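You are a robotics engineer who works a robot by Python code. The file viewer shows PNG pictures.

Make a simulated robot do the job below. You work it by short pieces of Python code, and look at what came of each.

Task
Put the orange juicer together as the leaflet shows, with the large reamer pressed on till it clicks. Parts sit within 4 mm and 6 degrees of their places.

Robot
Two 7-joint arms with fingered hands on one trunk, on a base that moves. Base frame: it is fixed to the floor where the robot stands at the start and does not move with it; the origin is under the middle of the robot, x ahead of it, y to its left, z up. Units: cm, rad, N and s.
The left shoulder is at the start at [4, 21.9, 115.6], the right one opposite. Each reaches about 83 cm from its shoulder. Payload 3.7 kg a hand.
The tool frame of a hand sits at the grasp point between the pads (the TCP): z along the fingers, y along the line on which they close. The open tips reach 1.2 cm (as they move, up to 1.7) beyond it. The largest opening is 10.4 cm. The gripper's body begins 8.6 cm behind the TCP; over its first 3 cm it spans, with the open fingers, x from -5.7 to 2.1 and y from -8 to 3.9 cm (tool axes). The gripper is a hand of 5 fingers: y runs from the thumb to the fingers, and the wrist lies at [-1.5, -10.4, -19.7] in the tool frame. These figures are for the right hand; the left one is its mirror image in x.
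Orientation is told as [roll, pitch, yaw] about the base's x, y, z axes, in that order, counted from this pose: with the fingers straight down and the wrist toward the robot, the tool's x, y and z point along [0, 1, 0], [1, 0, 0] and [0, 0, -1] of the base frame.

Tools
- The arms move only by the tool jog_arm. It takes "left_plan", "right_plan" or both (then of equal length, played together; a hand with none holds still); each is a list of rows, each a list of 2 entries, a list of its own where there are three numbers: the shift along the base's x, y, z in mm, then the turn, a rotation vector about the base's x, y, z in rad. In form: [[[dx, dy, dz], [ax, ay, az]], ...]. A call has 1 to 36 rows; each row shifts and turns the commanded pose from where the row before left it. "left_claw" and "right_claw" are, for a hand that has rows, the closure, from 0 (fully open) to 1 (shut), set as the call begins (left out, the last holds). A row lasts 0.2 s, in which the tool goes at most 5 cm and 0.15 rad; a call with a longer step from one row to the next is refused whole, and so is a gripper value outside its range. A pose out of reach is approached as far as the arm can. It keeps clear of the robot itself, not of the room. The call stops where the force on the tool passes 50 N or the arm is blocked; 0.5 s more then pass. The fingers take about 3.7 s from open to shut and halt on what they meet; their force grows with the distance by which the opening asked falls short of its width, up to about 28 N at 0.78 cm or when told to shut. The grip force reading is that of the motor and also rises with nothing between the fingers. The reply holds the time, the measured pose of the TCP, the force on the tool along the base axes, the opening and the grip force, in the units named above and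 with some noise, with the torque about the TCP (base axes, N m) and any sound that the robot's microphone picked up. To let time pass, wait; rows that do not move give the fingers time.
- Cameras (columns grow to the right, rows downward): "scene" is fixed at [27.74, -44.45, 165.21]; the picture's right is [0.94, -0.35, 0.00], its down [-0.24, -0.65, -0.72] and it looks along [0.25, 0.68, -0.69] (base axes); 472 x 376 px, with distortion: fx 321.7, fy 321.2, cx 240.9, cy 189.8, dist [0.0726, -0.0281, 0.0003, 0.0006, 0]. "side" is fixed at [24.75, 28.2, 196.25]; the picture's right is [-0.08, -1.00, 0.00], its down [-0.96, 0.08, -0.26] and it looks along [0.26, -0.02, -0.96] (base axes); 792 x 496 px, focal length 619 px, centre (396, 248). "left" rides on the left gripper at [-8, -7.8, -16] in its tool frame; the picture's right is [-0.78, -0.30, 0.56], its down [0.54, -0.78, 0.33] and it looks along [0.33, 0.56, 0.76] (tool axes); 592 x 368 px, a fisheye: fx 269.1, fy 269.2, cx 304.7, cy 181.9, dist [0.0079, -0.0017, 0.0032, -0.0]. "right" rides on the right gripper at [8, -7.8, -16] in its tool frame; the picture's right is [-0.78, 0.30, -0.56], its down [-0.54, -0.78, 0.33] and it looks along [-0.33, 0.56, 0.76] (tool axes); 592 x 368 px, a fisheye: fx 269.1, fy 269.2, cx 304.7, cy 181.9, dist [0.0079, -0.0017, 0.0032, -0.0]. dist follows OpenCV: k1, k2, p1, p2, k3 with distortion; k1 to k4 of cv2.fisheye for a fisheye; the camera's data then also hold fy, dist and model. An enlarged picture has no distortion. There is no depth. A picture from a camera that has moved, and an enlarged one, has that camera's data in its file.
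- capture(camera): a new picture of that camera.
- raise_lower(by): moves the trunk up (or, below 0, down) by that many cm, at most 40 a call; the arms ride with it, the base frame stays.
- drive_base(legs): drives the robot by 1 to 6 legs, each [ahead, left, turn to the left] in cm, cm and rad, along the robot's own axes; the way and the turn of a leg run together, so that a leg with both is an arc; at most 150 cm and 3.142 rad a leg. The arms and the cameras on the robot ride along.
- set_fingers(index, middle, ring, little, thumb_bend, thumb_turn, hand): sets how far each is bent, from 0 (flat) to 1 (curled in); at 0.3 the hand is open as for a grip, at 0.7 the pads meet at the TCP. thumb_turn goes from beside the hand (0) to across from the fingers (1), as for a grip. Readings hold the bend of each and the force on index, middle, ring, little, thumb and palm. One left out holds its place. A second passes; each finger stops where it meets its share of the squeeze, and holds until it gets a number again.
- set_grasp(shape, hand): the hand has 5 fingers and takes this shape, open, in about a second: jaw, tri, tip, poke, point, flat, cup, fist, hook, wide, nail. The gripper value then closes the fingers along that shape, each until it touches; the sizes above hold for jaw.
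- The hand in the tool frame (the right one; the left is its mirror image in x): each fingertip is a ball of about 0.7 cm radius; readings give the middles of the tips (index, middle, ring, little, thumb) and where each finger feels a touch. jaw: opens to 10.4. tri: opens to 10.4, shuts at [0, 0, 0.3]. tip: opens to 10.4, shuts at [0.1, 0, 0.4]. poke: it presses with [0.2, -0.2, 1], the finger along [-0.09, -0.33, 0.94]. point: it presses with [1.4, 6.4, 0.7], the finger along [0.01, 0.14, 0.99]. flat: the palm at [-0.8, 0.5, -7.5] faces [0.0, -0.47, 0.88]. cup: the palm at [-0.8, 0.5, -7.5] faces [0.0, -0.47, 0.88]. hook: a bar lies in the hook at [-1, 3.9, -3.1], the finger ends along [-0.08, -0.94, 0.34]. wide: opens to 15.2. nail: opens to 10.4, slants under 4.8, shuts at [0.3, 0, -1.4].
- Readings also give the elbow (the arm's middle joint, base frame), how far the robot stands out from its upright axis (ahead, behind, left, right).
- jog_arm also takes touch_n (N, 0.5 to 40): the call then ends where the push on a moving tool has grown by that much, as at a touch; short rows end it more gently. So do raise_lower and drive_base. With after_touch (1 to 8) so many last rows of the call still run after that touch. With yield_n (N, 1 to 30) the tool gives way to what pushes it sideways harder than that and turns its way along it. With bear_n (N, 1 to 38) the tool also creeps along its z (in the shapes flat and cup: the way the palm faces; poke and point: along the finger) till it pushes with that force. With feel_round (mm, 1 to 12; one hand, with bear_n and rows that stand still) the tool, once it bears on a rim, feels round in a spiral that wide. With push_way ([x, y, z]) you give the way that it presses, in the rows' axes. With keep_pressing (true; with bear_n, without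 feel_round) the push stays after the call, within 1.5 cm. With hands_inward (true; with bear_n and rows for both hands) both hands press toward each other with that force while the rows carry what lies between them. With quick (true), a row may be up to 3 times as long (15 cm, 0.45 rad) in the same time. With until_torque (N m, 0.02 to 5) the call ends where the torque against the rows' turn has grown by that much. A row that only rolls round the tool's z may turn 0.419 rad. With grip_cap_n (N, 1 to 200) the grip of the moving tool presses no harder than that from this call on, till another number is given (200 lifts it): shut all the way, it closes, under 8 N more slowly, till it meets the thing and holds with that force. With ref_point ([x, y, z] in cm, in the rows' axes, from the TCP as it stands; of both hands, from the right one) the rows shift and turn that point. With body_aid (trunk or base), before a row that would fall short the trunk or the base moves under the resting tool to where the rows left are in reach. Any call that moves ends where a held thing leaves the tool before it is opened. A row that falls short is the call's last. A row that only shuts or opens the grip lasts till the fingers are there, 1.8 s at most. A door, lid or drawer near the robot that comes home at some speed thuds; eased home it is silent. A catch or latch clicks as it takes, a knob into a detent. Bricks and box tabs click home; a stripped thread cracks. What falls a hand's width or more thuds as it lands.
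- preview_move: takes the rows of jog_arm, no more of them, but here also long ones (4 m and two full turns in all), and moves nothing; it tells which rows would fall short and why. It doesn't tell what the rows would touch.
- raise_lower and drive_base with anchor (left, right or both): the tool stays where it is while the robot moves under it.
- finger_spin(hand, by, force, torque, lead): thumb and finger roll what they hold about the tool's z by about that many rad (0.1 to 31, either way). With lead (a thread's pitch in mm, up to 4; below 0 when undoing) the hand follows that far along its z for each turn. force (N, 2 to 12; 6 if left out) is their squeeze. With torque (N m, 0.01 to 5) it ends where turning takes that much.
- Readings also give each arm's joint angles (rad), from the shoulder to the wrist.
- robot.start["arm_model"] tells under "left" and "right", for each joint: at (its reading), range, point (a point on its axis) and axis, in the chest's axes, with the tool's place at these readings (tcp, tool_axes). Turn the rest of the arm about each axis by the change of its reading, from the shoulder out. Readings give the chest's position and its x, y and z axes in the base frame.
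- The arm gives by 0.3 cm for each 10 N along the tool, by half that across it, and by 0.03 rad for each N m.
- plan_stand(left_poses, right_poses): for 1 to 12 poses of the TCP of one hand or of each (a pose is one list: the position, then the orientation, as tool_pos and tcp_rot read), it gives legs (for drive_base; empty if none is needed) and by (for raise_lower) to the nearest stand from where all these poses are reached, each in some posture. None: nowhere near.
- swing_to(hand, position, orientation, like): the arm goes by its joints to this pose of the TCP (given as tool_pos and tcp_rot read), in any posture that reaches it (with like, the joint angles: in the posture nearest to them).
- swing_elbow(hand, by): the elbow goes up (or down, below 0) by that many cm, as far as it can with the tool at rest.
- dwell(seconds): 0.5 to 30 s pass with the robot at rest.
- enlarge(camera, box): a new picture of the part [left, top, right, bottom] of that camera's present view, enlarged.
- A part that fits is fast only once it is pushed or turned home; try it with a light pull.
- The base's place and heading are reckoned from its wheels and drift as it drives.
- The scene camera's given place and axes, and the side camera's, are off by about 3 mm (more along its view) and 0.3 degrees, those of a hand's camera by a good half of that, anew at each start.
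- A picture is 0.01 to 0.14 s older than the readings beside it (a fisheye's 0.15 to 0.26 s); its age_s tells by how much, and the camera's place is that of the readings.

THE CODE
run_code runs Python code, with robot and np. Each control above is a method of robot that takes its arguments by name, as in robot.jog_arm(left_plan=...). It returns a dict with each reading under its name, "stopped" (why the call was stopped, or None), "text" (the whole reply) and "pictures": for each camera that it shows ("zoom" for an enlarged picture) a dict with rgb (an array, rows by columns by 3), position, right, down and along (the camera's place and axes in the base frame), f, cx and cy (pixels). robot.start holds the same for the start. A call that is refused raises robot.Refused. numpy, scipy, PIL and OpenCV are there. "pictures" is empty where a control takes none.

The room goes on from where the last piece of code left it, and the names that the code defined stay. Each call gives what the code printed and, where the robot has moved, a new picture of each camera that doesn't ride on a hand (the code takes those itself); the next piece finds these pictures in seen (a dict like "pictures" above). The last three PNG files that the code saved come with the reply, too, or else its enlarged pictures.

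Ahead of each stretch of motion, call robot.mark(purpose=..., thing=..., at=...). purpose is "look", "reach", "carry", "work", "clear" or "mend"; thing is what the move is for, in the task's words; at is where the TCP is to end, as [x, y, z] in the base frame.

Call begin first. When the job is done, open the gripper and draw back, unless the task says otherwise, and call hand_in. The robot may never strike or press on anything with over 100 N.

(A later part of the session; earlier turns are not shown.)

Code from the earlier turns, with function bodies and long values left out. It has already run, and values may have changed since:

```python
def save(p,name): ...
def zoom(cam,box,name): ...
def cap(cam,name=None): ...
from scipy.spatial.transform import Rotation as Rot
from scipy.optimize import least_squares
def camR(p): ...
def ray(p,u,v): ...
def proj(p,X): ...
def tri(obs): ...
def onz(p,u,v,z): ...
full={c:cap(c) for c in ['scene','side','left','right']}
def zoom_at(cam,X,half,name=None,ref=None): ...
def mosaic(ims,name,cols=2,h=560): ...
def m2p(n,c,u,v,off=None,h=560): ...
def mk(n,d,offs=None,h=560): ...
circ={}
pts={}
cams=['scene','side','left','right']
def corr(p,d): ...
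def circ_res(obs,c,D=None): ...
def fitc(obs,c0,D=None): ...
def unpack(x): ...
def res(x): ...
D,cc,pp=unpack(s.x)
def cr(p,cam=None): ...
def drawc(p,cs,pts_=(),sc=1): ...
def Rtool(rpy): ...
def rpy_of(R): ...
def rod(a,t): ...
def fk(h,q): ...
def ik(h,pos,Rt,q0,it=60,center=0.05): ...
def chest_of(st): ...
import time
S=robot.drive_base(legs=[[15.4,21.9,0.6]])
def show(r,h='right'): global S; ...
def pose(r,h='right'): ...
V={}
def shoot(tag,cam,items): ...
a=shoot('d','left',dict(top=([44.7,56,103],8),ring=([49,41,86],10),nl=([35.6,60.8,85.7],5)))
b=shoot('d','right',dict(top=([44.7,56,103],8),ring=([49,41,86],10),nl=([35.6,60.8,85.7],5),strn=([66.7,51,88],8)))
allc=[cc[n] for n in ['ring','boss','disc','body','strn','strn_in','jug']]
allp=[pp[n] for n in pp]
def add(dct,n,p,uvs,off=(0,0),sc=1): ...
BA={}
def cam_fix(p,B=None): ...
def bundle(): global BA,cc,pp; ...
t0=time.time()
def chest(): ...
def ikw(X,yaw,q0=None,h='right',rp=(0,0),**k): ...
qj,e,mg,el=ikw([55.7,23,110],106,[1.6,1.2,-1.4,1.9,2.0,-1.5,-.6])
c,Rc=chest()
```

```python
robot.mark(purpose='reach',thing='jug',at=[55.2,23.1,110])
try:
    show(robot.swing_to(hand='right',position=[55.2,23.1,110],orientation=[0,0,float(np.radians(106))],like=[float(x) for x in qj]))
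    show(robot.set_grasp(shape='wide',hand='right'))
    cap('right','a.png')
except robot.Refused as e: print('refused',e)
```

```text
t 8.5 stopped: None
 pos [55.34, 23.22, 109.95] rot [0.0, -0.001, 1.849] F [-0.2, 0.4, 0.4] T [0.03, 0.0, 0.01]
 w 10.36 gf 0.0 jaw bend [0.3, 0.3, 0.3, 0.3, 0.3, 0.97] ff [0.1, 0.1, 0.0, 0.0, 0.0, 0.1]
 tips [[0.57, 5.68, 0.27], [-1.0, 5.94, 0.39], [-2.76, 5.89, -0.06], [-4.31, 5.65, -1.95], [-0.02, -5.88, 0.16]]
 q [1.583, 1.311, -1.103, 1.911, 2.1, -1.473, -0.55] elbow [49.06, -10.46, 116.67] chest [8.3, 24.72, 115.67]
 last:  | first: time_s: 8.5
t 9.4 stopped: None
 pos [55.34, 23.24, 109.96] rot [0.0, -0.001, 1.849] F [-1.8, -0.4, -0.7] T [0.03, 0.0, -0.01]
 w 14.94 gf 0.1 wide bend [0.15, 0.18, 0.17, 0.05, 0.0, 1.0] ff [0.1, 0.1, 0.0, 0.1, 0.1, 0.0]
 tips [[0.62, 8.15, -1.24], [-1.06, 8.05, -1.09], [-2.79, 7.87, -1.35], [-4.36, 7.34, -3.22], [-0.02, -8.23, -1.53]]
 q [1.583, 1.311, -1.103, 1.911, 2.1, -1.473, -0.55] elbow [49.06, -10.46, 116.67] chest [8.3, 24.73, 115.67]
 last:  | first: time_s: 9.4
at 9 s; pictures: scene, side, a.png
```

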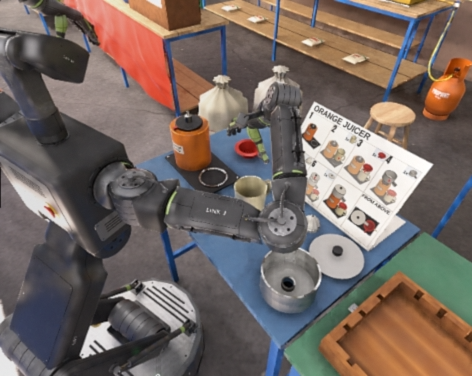

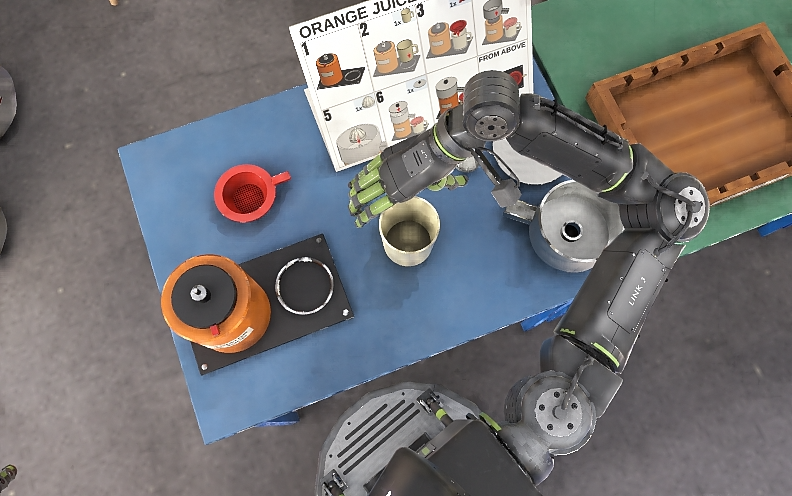

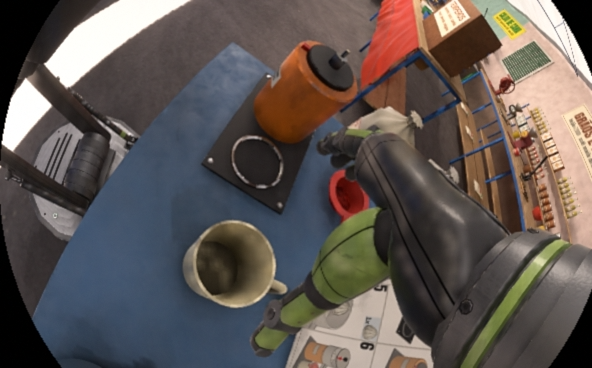

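```python
b=shoot('j','right',dict(jug=([55.8,23.3,95],9),ring=([49,41,86],10),top=([44.8,56,104],7),nl=([35.8,60.8,85.7],5)))
allc=[cc[n] for n in ['ring','boss','disc','body','strn','strn_in','jug']]
allp=[pp[n] for n in pp]
def tipsw(r=None):
    p,R=pose(r or S); return p+np.array((r or S)['right_fingertips'])@R.T
s1=zoom_at('side',[55,23,111],12); s2=zoom_at('scene',[55,23,111],12)
mosaic([drawc(cam_fix(p),allc,allp) for p in b],'a.png',cols=2,h=592)
mosaic([drawc(cam_fix(p),[],tipsw()) for p in (s1,s2,V['j','right','full'])],'b.png',cols=2,h=592)
```

```text
at 9 s; pictures: a.png, b.png
```

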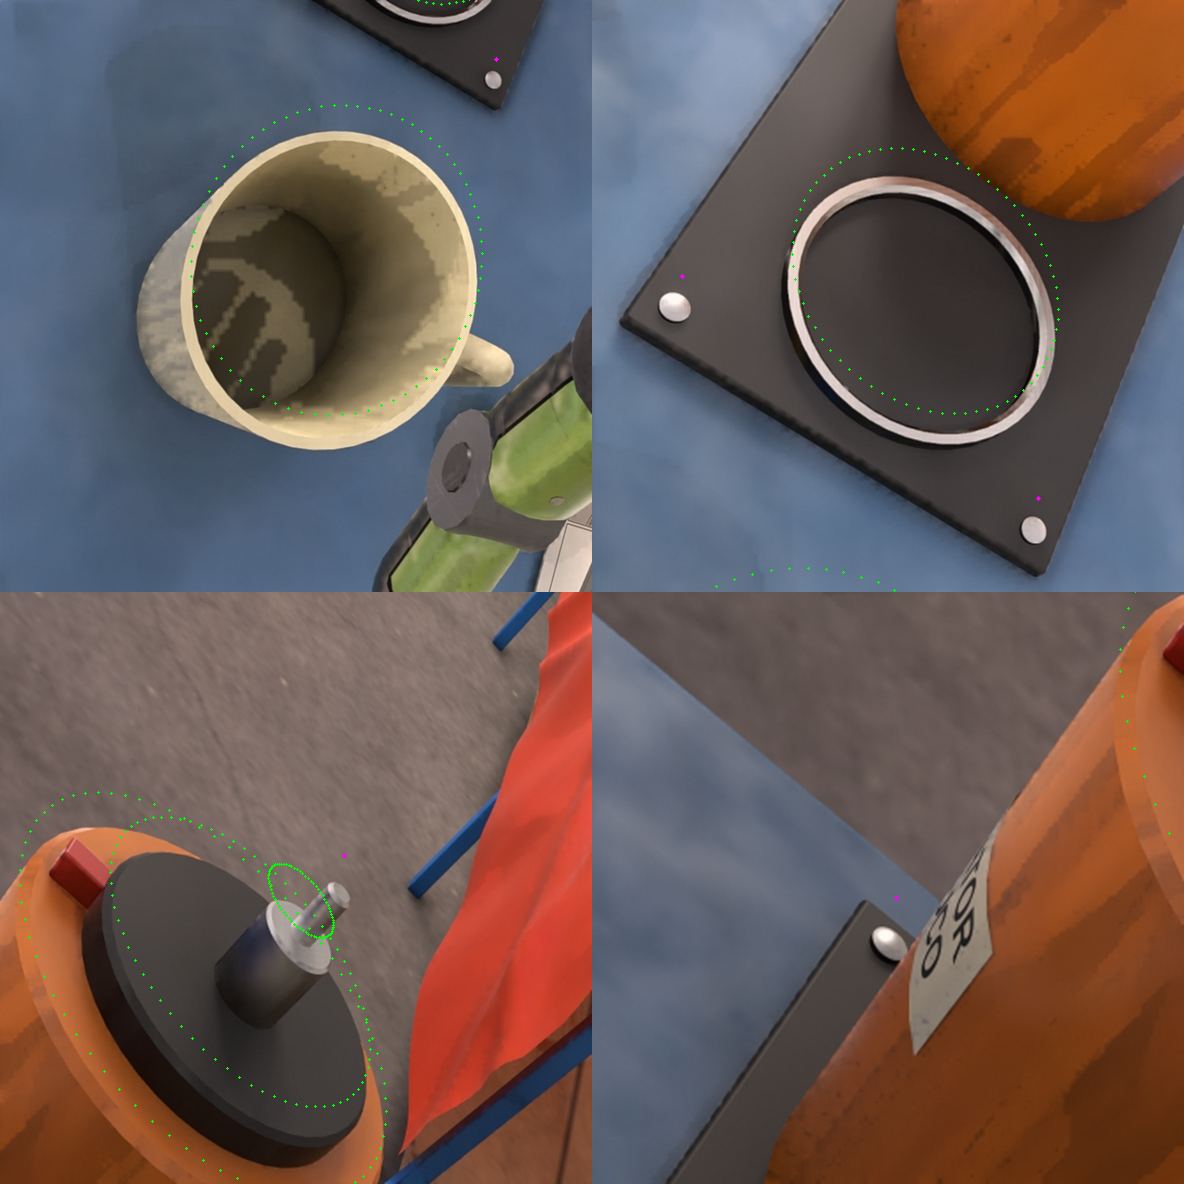

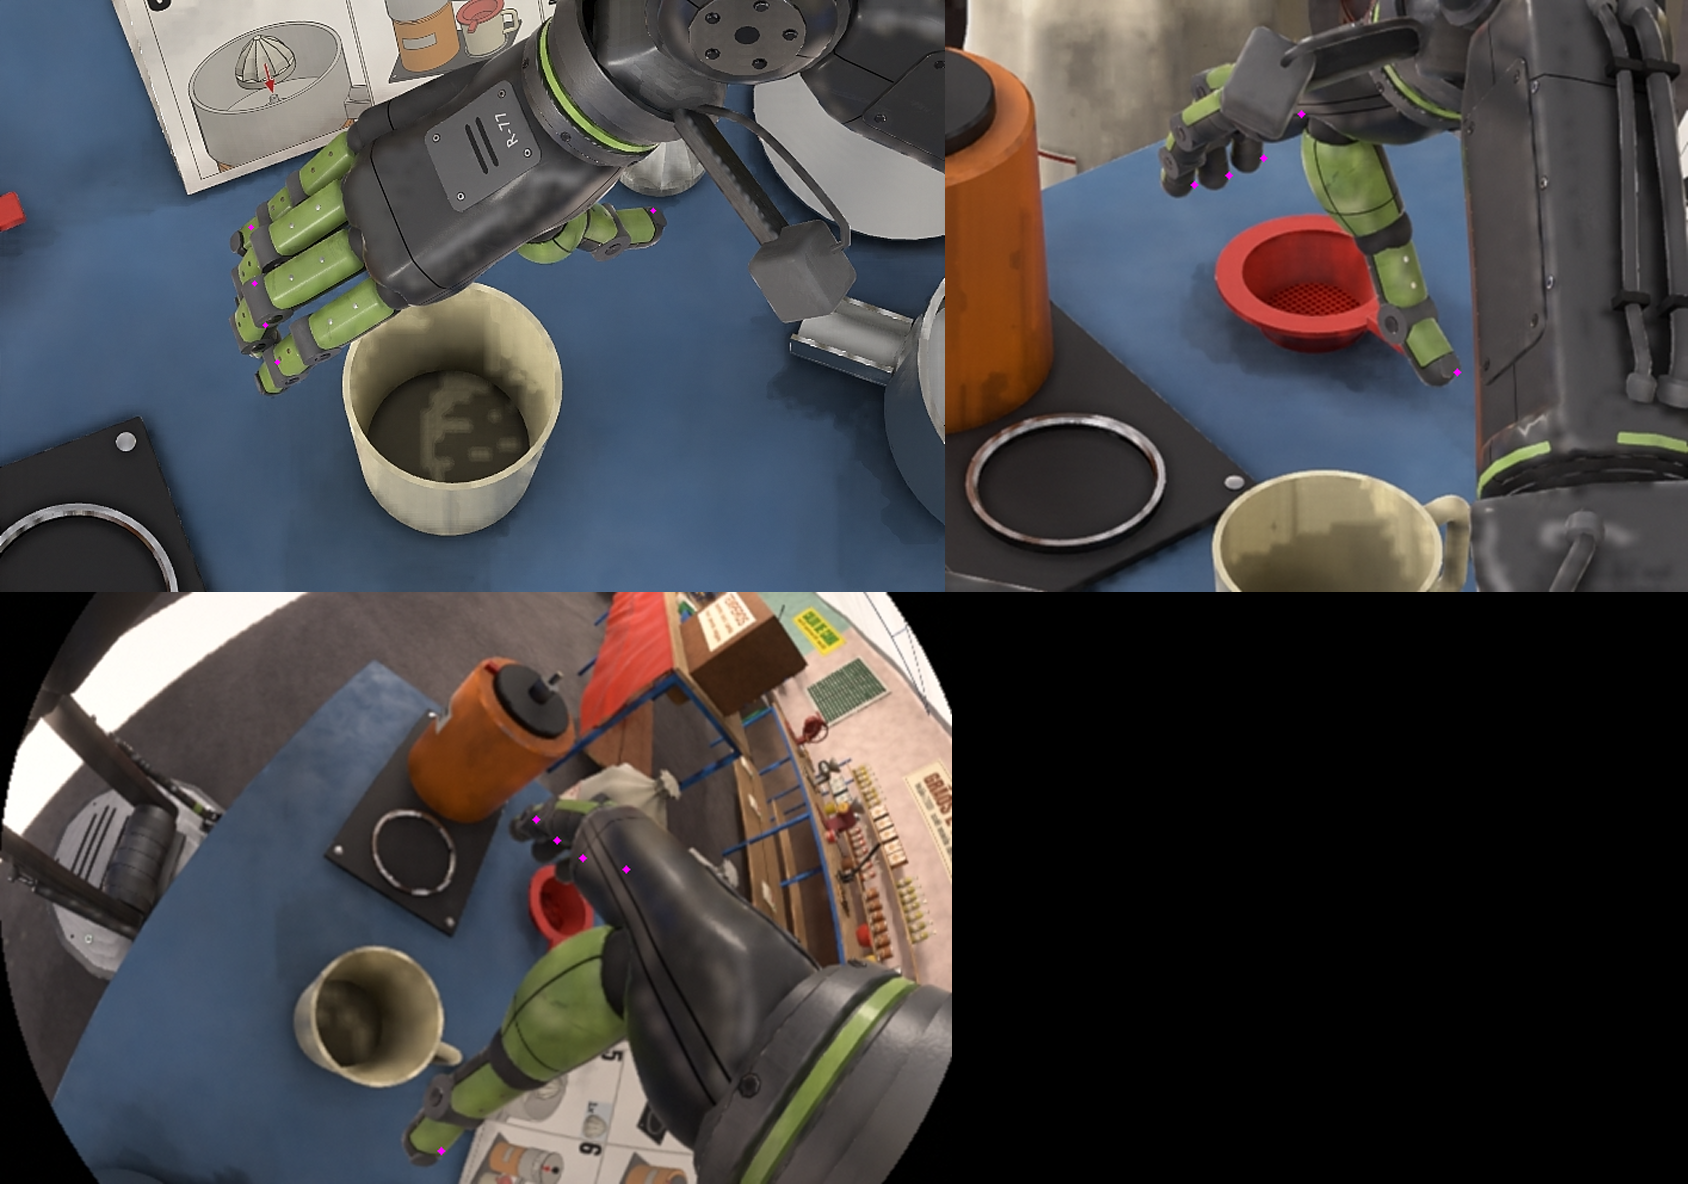

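```python
r=robot.capture(camera='right'); print(r['text'][:900]); p=r['pictures']['right']
P,R=pose(S); print((p['position']-P)@R, camR(p)@R)
q=cam_fix(V['j','right','full']); print((q['position']-P)@R, camR(q)@R)
c,Rc=chest(); f=fk('right',S['right_joint angles']); print(Rc@f[0]+c, rpy_of(Rc@f[1]))
T=tipsw()
ims=[]
for cam in ['right','side','scene']:
    for i in (0,4):
        z=zoom_at(cam,T[i],3.5); V['j',cam,'tip%d'%i]=z; z['tag']='j'; ims.append(drawc(z,[],T))
mosaic(ims,'a.png',cols=2,h=500)
```

```text
taken
[  8.109  -7.912 -15.838] [[-0.773  0.299 -0.559]
 [-0.539 -0.775  0.33 ]
 [-0.335  0.557  0.76 ]]
[  8.178  -7.829 -15.837] [[-0.774  0.297 -0.559]
 [-0.537 -0.776  0.331]
 [-0.335  0.557  0.76 ]]
[ 55.254  23.003 110.006] [-0.002 -0.001  1.851]
at 9 s; pictures: a.png
```

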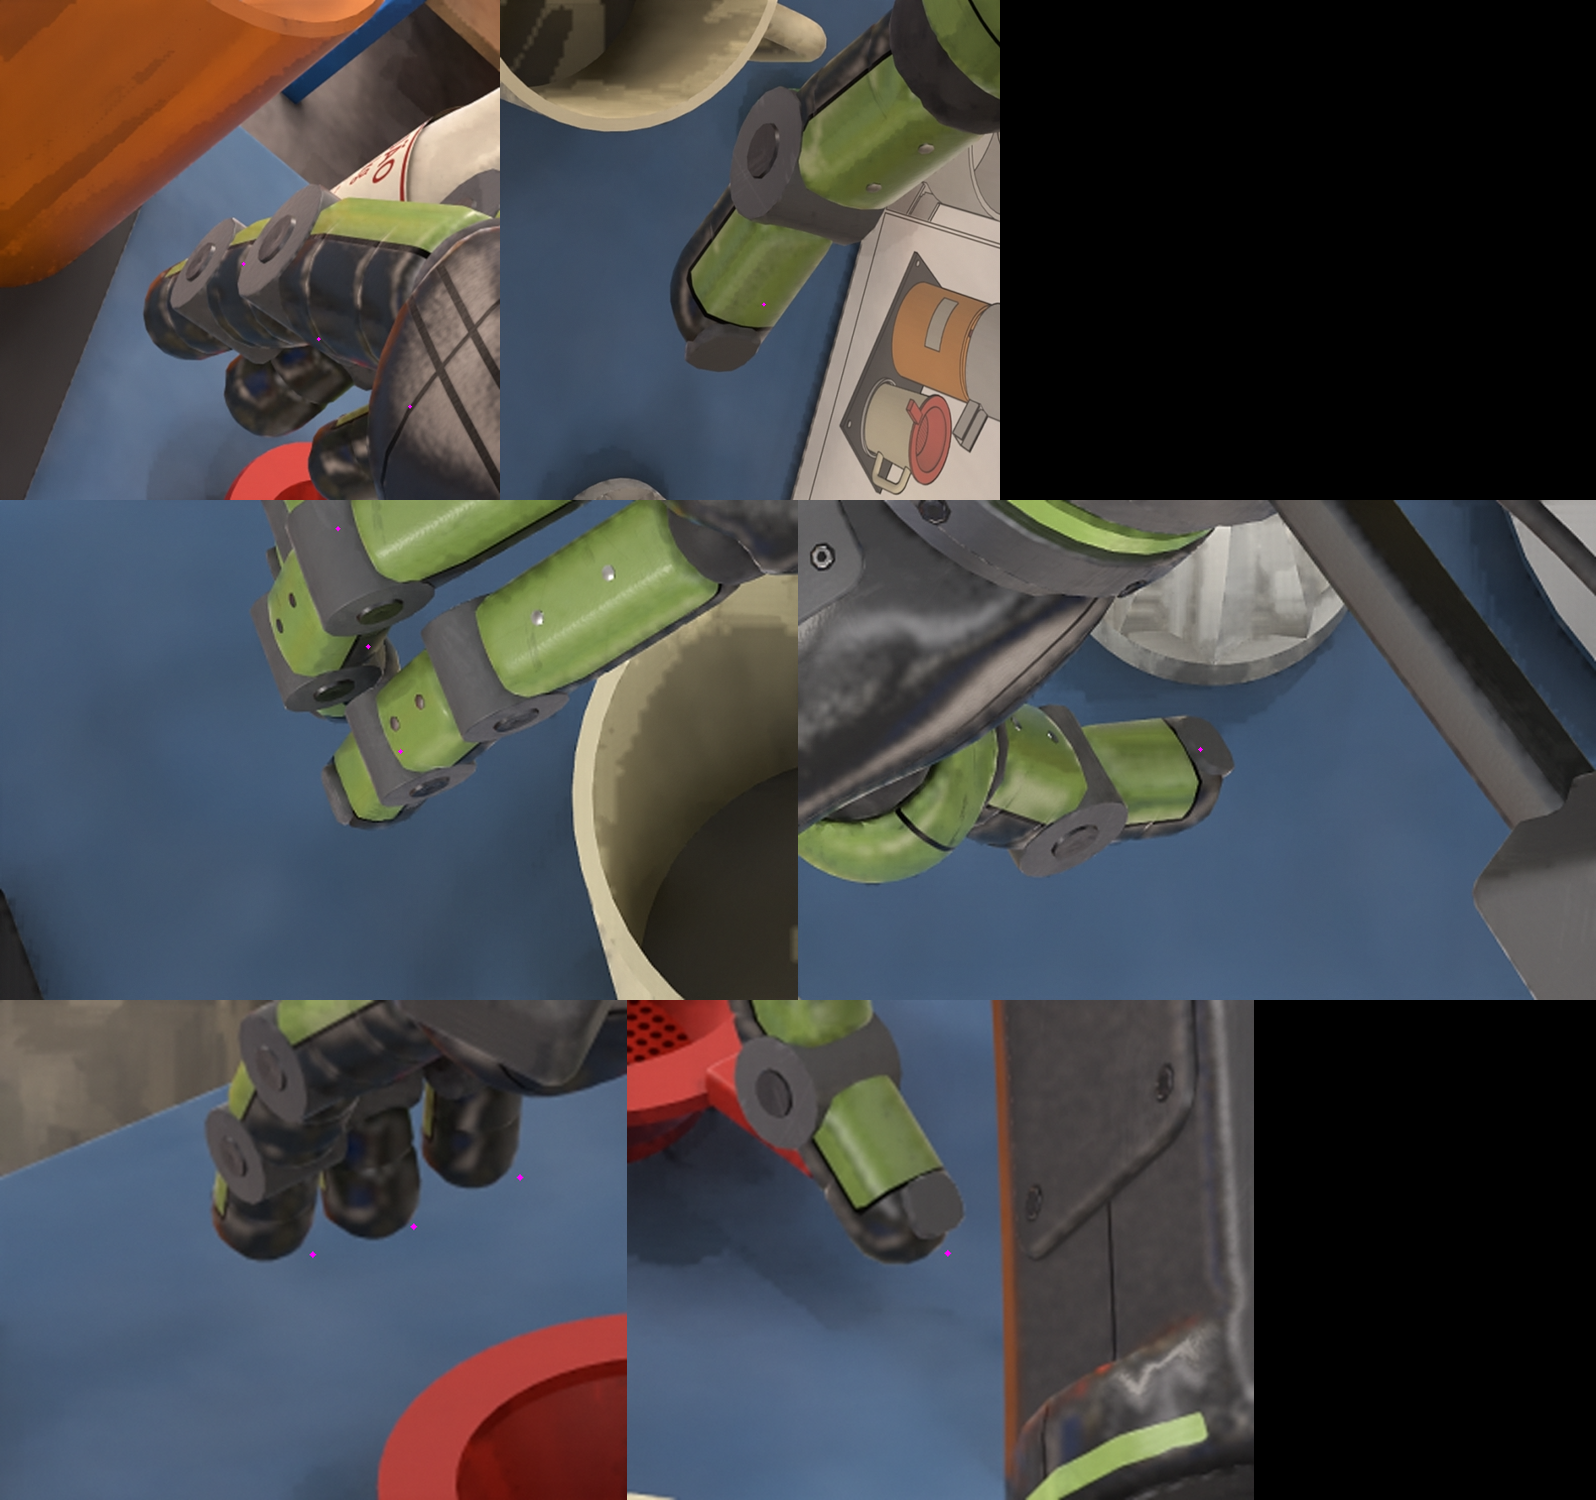

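```python
Pl,Rl=pose(S,'left'); TL=Pl+np.array(S['left_fingertips'])@Rl.T
ims=[]
for i in (0,4):
    z=zoom_at('left',TL[i],3.5); z['tag']='j'; V['j','left','tip%d'%i]=z; ims.append(drawc(z,[],TL))
mosaic(ims,'a.png',cols=2,h=500)
Pl0,Rl0=pose(robot.start,'left')
mosaic([drawc(full['right'],[],tipsw(robot.start),2),drawc(full['left'],[],Pl0+np.array(robot.start['left_fingertips'])@Rl0.T,2)],'b.png',cols=1,h=736)
z=zoom_at('scene',Pl,10); mosaic([drawc(z,[],TL)],'c.png',h=600)
print((z['position']),(V['j','left','tip0']['position']-Pl)@Rl)
P0,R0_=pose(robot.start); print((full['right']['position']-P0)@R0_,(full['left']['position']-Pl0)@Rl0)
print(S['text'])
```

```text
[ 27.75 -44.45 165.21] [ -7.978  -7.685 -16.014]
[  8.058  -7.788 -15.982] [ -7.973  -7.86  -16.104]
time_s: 9.4
left_tool_pos: [17.76, 66.21, 127.2]
left_tcp_rot: [-0.002, 0.0, 0.596]
left_contact_force: [0.3, -0.6, 0.0]
left_torque: [-0.01, 0.01, -0.03]
left_grip_width: 10.37
left_finger_force: 0.2
left_shape: jaw
left_bend: [0.3, 0.3, 0.3, 0.3, 0.3, 0.97]
left_finger forces: [0.0, 0.1, 0.0, 0.1, 0.1, 0.0]
left_fingertips: [[-0.61, 5.77, 0.32], [1.09, 5.93, 0.47], [2.84, 5.99, -0.01], [4.3, 5.77, -1.91], [0.0, -5.93, 0.18]]
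left_joint angles: [0.222, 2.126, 0.667, 1.995, 2.098, -1.515, 0.707]
left_elbow: [-17.61, 65.56, 133.46]
right_tool_pos: [55.34, 23.24, 109.96]
right_tcp_rot: [0.0, -0.001, 1.849]
right_contact_force: [-1.8, -0.4, -0.7]
right_torque: [0.03, 0.0, -0.01]
right_grip_width: 14.94
right_finger_force: 0.1
right_shape: wide
right_bend: [0.15, 0.18, 0.17, 0.05, 0.0, 1.0]
right_finger forces: [0.1, 0.1, 0.0, 0.1, 0.1, 0.0]
right_fingertips: [[0.62, 8.15, -1.24], [-1.06, 8.05, -1.09], [-2.79, 7.87, -1.35], [-4.36, 7.34, -3.22], [-0.02, -8.23, -1.53]]
right_joint angles: [1.583, 1.311, -1.103, 1.911, 2.1, -1.473, -0.55]
right_elbow: [49.06, -10.46, 116.67]
trunk travel left (down, up): [-39.3, 7.8]
robot x, y, heading: [8.3, 25.01, 0.597]
stands out: [45.4, 34.8, 56.1, 59.1]
chest position: [8.3, 24.73, 115.67]
chest axes: [[0.8276, 0.5613, -0.0004], [-0.5613, 0.8276, 0.0002], [0.0004, 0.0001, 1.0]]
at 9 s; pictures: a.png, b.png, c.png
```

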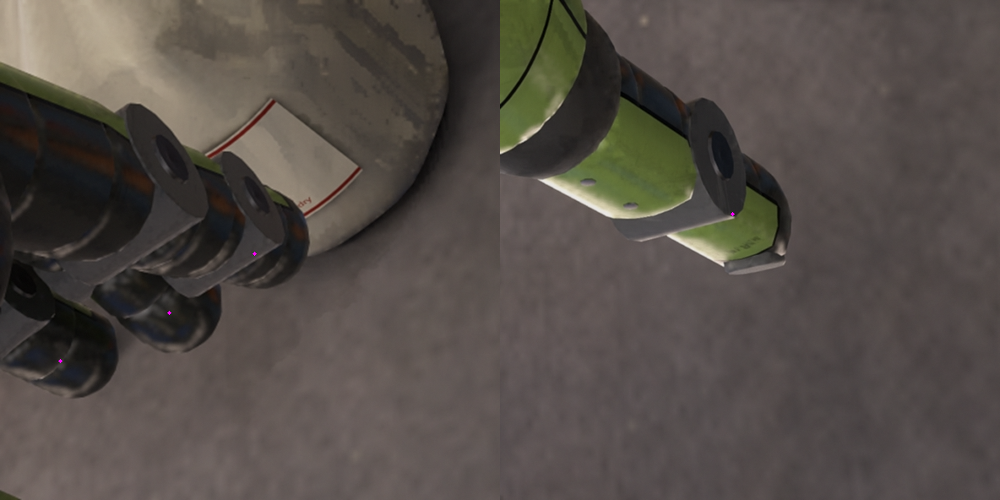

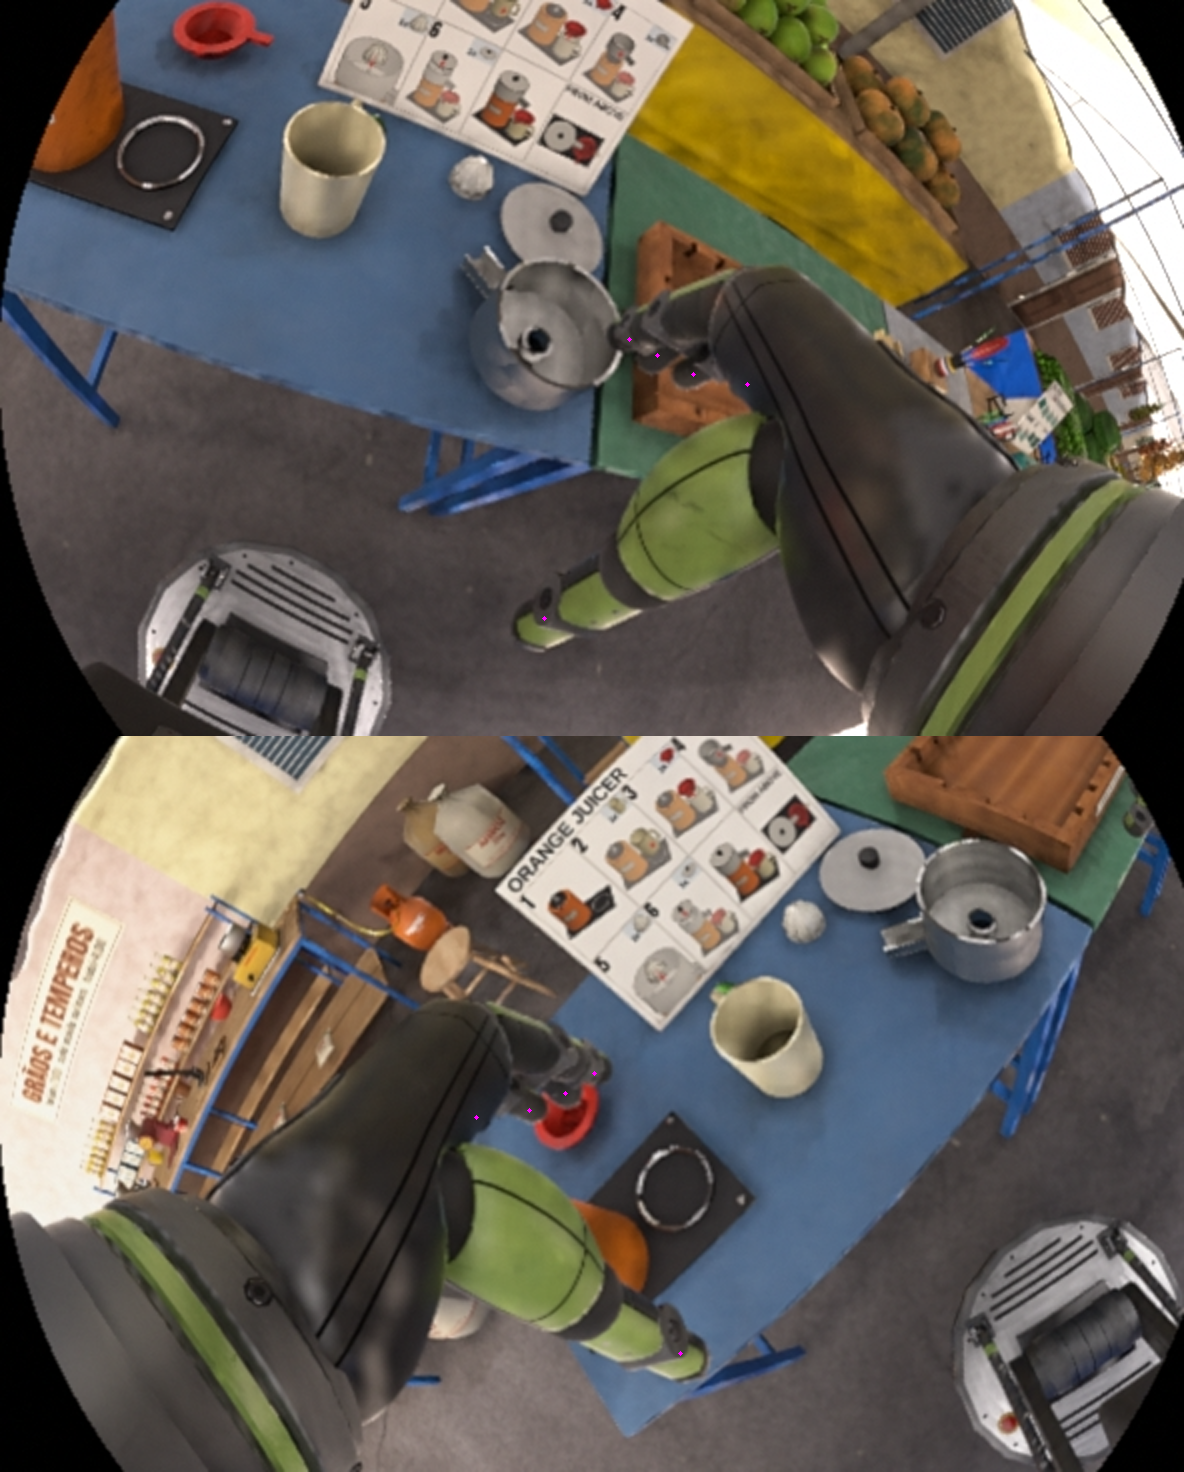

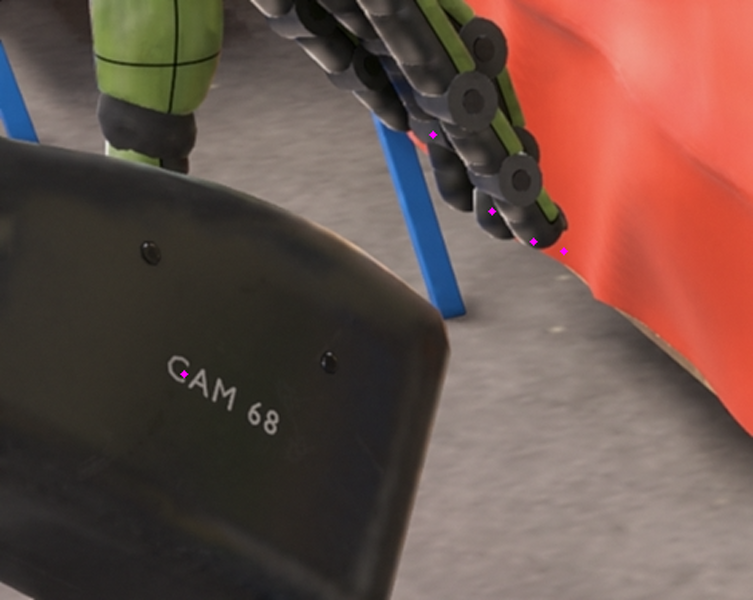

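```python
add(circ,'jug',b[0],[(335,131),(181,298),(477,280),(322,449)])
add(pts,'screwNR',b[1],[(674.5,307)],(592,0)); add(pts,'screwFR',b[1],[(1033.5,530)],(592,0))
add(circ,'ring',b[1],[(893,177),(788,280),(1054,340),(945,443)],(592,0))
add(pts,'shaft',b[2],[(338,895)],(0,592)); add(pts,'screwNL',b[3],[(889,943)],(592,592))
def bundle(extra_sd=1.0,quiet=False):
    global BA,cc,pp
    pics={id(p):p for dct in(circ,pts) for l in dct.values() for p,_,_ in l}
    keys=[(c,6) for c in cams]+[('odo',3)]+[(i,6) for i,p in pics.items() if p['cam'] in('left','right')]+[(('c',n),4) for n in circ]+[(('p',n),3) for n in pts]
    x0=[]
    for k,m in keys:
        if isinstance(k,tuple): x0+=list(cc[k[1]] if k[0]=='c' else pp[k[1]] if k[1] in pp else tri(pts[k[1]])[0])
        else: x0+=list(BA.get(k,np.zeros(m)))
    def un(x):
        B={};i=0
        for k,m in keys: B[k]=x[i:i+m];i+=m
        return B
    lab=[]
    def rs(x):
        B=un(x);r=[];lab.clear()
        for c in cams:
            s=1 if c in('scene','side') else .6
            r+=list(B[c][:3]/(np.array([.2,.2,.35])*s))+list(B[c][3:]/(.0035*s));lab.extend([c]*6)
        r+=list(B['odo']/[.6,.6,.01]);lab.extend(['odo']*3)
        r+=[(B['p','screwFR'][2]-B['p','screwNR'][2])/.01,(B['p','screwFR'][2]-B['p','screwNL'][2])/.01];lab.extend(['lev']*2)
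        Q={}
        for i,p in pics.items():
            q=cam_fix(p,B);Q[i]=(q['position'],camR(q).T)
            if i in B: r+=list(B[i][:3]/.05/extra_sd)+list(B[i][3:]/.001/extra_sd);lab.extend([('shot',p['cam'],p.get('tag'))]*6)
        for n,l in circ.items():
            c=B['c',n]
            for p,u,v in l:
                o,Rc=Q[id(p)];d=Rc@[(u-p['cx'])/p['f'],(v-p['cy'])/p['f'],1];X=o+d*(c[2]-o[2])/d[2]
                r.append((np.hypot(X[0]-c[0],X[1]-c[1])-c[3])/.05);lab.append((n,p['cam'],p.get('tag')))
        for n,l in pts.items():
            for p,u,v in l:
                o,Rc=Q[id(p)];k=(B['p',n]-o)@Rc
                r+=[(k[0]-k[2]*(u-p['cx'])/p['f'])/.04,(k[1]-k[2]*(v-p['cy'])/p['f'])/.04];lab.extend([(n,p['cam'],p.get('tag'))]*2)
        return np.array(r)
    x=np.array(x0)
    for it in range(6):
        r=rs(x);Jm=np.stack([(rs(x+1e-6*e)-r)/1e-6 for e in np.eye(len(x))],1)
        w=np.ones(len(r)) if it<2 else 1/np.sqrt(1+(r/3)**2)
        x=x-np.linalg.lstsq(Jm*w[:,None],r*w,rcond=None)[0]
    r=rs(x)
    BA=un(x); cc={n:BA['c',n] for n in circ}; pp={n:BA['p',n] for n in pts}
    for c in cams: print(c,BA[c][:3],np.degrees(BA[c][3:]))
    print('odo',BA['odo'],'chi2',(r**2).sum(),len(r)); print([(lab[i],round(r[i],1)) for i in np.argsort(-abs(r))[:8]])
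    if not quiet:
        for n in cc: print(n,cc[n])
        for n in pp: print(n,pp[n])
bundle()
```

```text
scene [-0.048  0.276 -0.224] [-0.284  0.175 -0.162]
side [0.065 0.086 0.085] [-0.009  0.047 -0.115]
left [-0.141  0.031  0.168] [-0.067 -0.109 -0.011]
right [ 0.104 -0.124  0.219] [-0.035  0.212 -0.028]
odo [ 0.468 -0.099 -0.008] chi2 189.88171204132868 423
[(('knob', 'right', None), np.float64(5.3)), (('sh1', 'right', None), np.float64(4.0)), (('knob', 'left', None), np.float64(-3.0)), (('shot', 'right', None), np.float64(-2.7)), (('knob', 'left', None), np.float64(-2.7)), (('shot', 'right', None), np.float64(-2.4)), (('knob', 'left', None), np.float64(2.3)), (('strn', 'right', 'd'), np.float64(-2.1))]
ring [49.691 42.459 85.345  5.31 ]
jug [56.595 22.799 95.462  5.18 ]
bowl [55.533 -7.411 93.228  7.566]
tube [55.527 -7.411 87.269  1.892]
strn [67.933 52.478 87.243  5.703]
strn_in [67.917 52.478 87.284  4.178]
boss [ 45.736  55.914 104.31    1.206]
disc [ 45.769  55.887 101.946   4.891]
body [ 45.749  55.932 100.564   6.969]
lid [73.545 -3.154 85.092  7.77 ]
knob [73.494 -3.119 87.609  1.609]
screwFR [58.19  39.43  84.886]
screwNR [44.165 35.31  84.885]
screwNL [36.673 60.857 84.885]
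shaft [ 45.72   55.869 106.024]
rtip [72.692  9.922 88.727]
sp1 [60.384  4.595 86.773]
sp2 [62.972  3.222 86.67 ]
sh1 [69.964 43.739 87.711]
sh2 [71.315 44.206 87.781]
leaf [71.845 35.382 84.33 ]
at 9 s; pictures: none, as the robot has not moved
```

```python
ims=[drawc(cam_fix(V['j',cam,'tip%d'%i]),[],T) for cam in('side','scene') for i in (0,4)]+[drawc(cam_fix(z),[],TL)]
mosaic(ims,'a.png',cols=2,h=400)
```

```text
at 9 s; pictures: a.png
```

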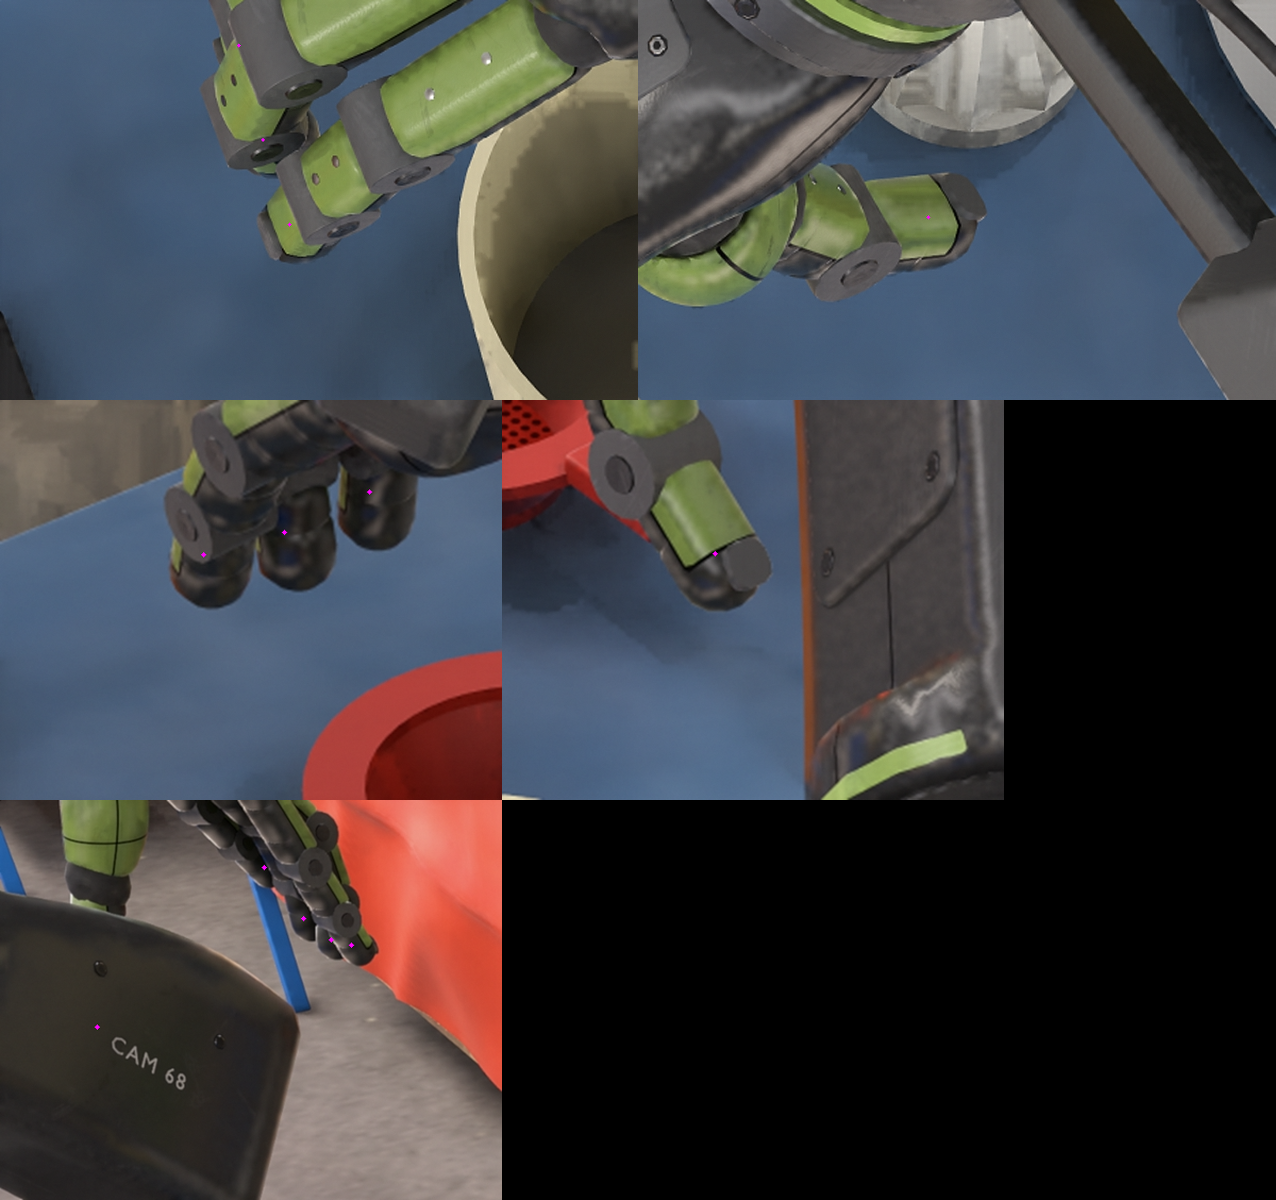

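```python
from scipy.interpolate import PchipInterpolator
def rows_to(way,step=3.5,rstep=0.13,nmin=2,rp=(0,0)):
    """way: list of (x,y,z,yaw_deg); smooth path from the present pose"""
    P=np.array(S['right_tool_pos']);e=np.array(S['right_tcp_rot'])
    W=np.array([[*P,e[2]]]+[[w[0],w[1],w[2],np.radians(w[3])] for w in way])
    def ln(d): return np.maximum(np.linalg.norm(d[:,:3],axis=1)/step,np.abs(d[:,3])/rstep)
    s=np.r_[0,np.cumsum(ln(np.diff(W,axis=0))+1e-6)]
    f=PchipInterpolator(s,W); u=np.linspace(0,s[-1],400); L=np.r_[0,np.cumsum(ln(np.diff(f(u),axis=0))+1e-9)]
    n=max(nmin,int(np.ceil(L[-1]+1)))
    w=np.ones(n)
    if n>2: w[0]=w[-1]=.5
    t=np.r_[0,np.cumsum(w)]/w.sum()
    Q=f(np.interp(t*L[-1],L,u))
    Rs=[Rot.from_euler('xyz',[e[0]+(rp[0]-e[0])*tt,e[1]+(rp[1]-e[1])*tt,q[3]]) for q,tt in zip(Q,t)]
    return [[[float(x) for x in (Q[i+1,:3]-Q[i,:3])*10],[float(x) for x in (Rs[i+1]*Rs[i].inv()).as_rotvec()]] for i in range(n)]
def go(way,step=3.5,rstep=0.13,nmin=2,rp=(0,0),tail=0,**k):
    rows=rows_to(way,step,rstep,nmin,rp)+still(tail)
    pv=robot.preview_move(right_plan=rows)
    if 'every row is in reach' not in pv['text']: print('PREVIEW',pv['text']); raise RuntimeError('not in reach')
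    r=robot.jog_arm(right_plan=rows,**k); show(r); return r
def still(n): return [[[0,0,0],[0,0,0]] for _ in range(n)]
def down(d,n): return [[[0,0,-d*10/n],[0,0,0]] for _ in range(n)]
robot.mark(purpose='reach',thing='jug',at=[56.0,22.65,94.1])
go([(56.0,22.65,101,106),(56.0,22.65,94.1,106)],right_claw=0.16)
b=shoot('j2','right',dict(jug=([56.6,22.8,95],9),ring=([50,41,85],10)))
allc=[cc[n] for n in ['ring','boss','disc','body','strn','strn_in','jug']]
allp=[pp[n] for n in pp]
s1=zoom_at('side',[56,23,95],11); s2=zoom_at('scene',[56,23,95],11)
mosaic([drawc(cam_fix(p),allc,allp+list(tipsw())) for p in b+[s1,s2]],'a.png',cols=2,h=592)
```

```text
t 11.1 stopped: None
 pos [55.91, 22.29, 94.16] rot [0.0, -0.001, 1.85] F [0.1, 0.3, 0.6] T [-0.01, -0.03, -0.04]
 w 12.75 gf 0.0 wide bend [0.24, 0.24, 0.22, 0.15, 0.0, 1.0] ff [0.1, 0.1, 0.0, 0.1, 0.0, 0.0]
 tips [[0.6, 7.09, -0.37], [-1.08, 7.1, -0.24], [-2.89, 7.1, -0.69], [-4.26, 6.92, -2.77], [-0.02, -7.07, -0.59]]
 q [1.225, 1.422, -1.251, 1.995, 1.962, -1.087, -0.803] elbow [46.72, -13.53, 113.96] chest [8.3, 24.72, 115.67]
 * right joints allow a turn about the tool's z of [2.967, -2.793]
 last:  | first: time_s: 11.1
at 11 s; pictures: scene, side, a.png
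```

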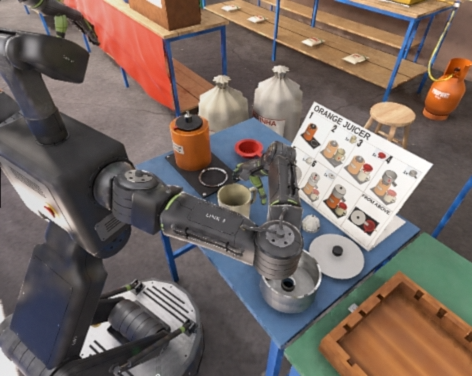

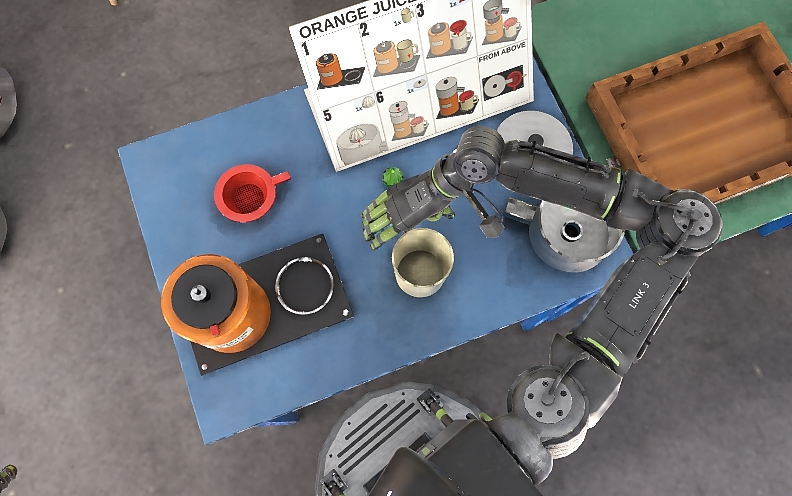

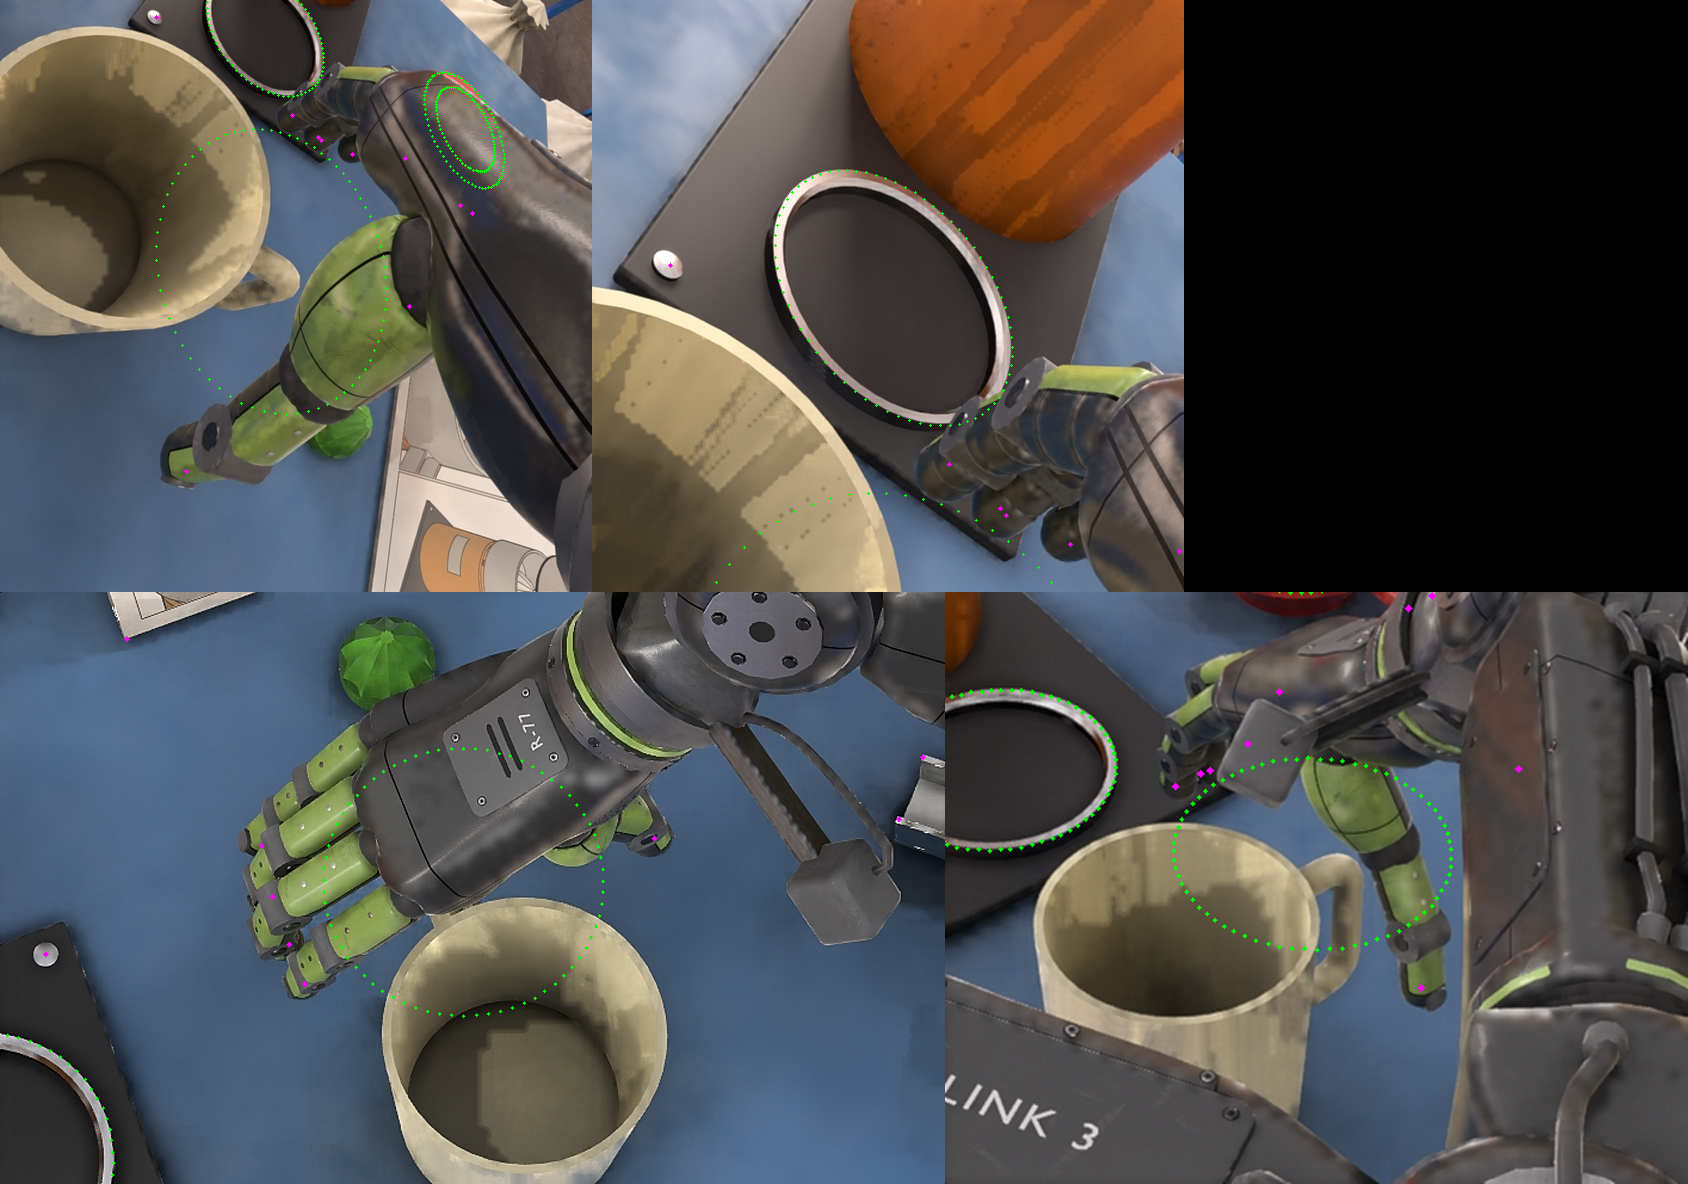

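```python
print(S['text'])
S_keep=S
S=dict(S); S['right_tool_pos']=[55.34,23.24,109.96]; S['right_tcp_rot']=[0,-0.001,1.849]
print(np.array(rows_to([(56.0,22.65,101,106),(56.0,22.65,94.1,106)])).reshape(-1,6))
S=S_keep
Xj=[50.5,20.8,92]
b=shoot('j3','right',dict(jug=(Xj,9))); a=shoot('j3','left',dict(jug=(Xj,10)))
s1=zoom_at('side',Xj,11); s2=zoom_at('scene',Xj,11)
mosaic([b[0],a[0],s1,s2],'a.png',cols=2,h=592)
```

```text
time_s: 11.1
left_tool_pos: [17.75, 66.2, 127.21]
left_tcp_rot: [-0.002, 0.0, 0.596]
left_contact_force: [0.8, -0.4, -0.2]
left_torque: [0.0, 0.02, -0.01]
left_grip_width: 10.37
left_finger_force: 0.1
left_shape: jaw
left_bend: [0.3, 0.3, 0.3, 0.3, 0.3, 0.97]
left_finger forces: [0.2, 0.1, 0.0, 0.1, 0.1, 0.0]
left_fingertips: [[-0.61, 5.77, 0.32], [1.09, 5.93, 0.47], [2.84, 5.99, -0.01], [4.3, 5.77, -1.91], [0.0, -5.93, 0.18]]
left_joint angles: [0.222, 2.126, 0.667, 1.995, 2.098, -1.515, 0.707]
left_elbow: [-17.61, 65.56, 133.46]
right_tool_pos: [55.91, 22.29, 94.16]
right_tcp_rot: [0.0, -0.001, 1.85]
right_contact_force: [0.1, 0.3, 0.6]
right_torque: [-0.01, -0.03, -0.04]
right_grip_width: 12.75
right_finger_force: 0.0
right_shape: wide
right_bend: [0.24, 0.24, 0.22, 0.15, 0.0, 1.0]
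right_finger forces: [0.1, 0.1, 0.0, 0.1, 0.0, 0.0]
right_fingertips: [[0.6, 7.09, -0.37], [-1.08, 7.1, -0.24], [-2.89, 7.1, -0.69], [-4.26, 6.92, -2.77], [-0.02, -7.07, -0.59]]
right_joint angles: [1.225, 1.422, -1.251, 1.995, 1.962, -1.087, -0.803]
right_elbow: [46.72, -13.53, 113.96]
right joints allow a turn about the tool's z of: [2.967, -2.793]
trunk travel left (down, up): [-39.3, 7.8]
robot x, y, heading: [8.3, 25.01, 0.597]
stands out: [45.3, 34.8, 56.1, 59.7]
chest position: [8.3, 24.72, 115.67]
chest axes: [[0.8276, 0.5613, -0.0003], [-0.5613, 0.8276, 0.0002], [0.0004, 0.0, 1.0]]
[[  1.776  -1.588 -15.733  -0.     -0.      0.   ]
 [  3.02   -2.7   -31.565  -0.     -0.      0.   ]
 [  1.677  -1.499 -31.739  -0.     -0.      0.   ]
 [  0.126  -0.113 -31.824  -0.     -0.      0.   ]
 [  0.      0.    -31.826  -0.     -0.     -0.   ]
 [  0.      0.    -15.913  -0.     -0.     -0.   ]]
at 11 s; pictures: a.png
```

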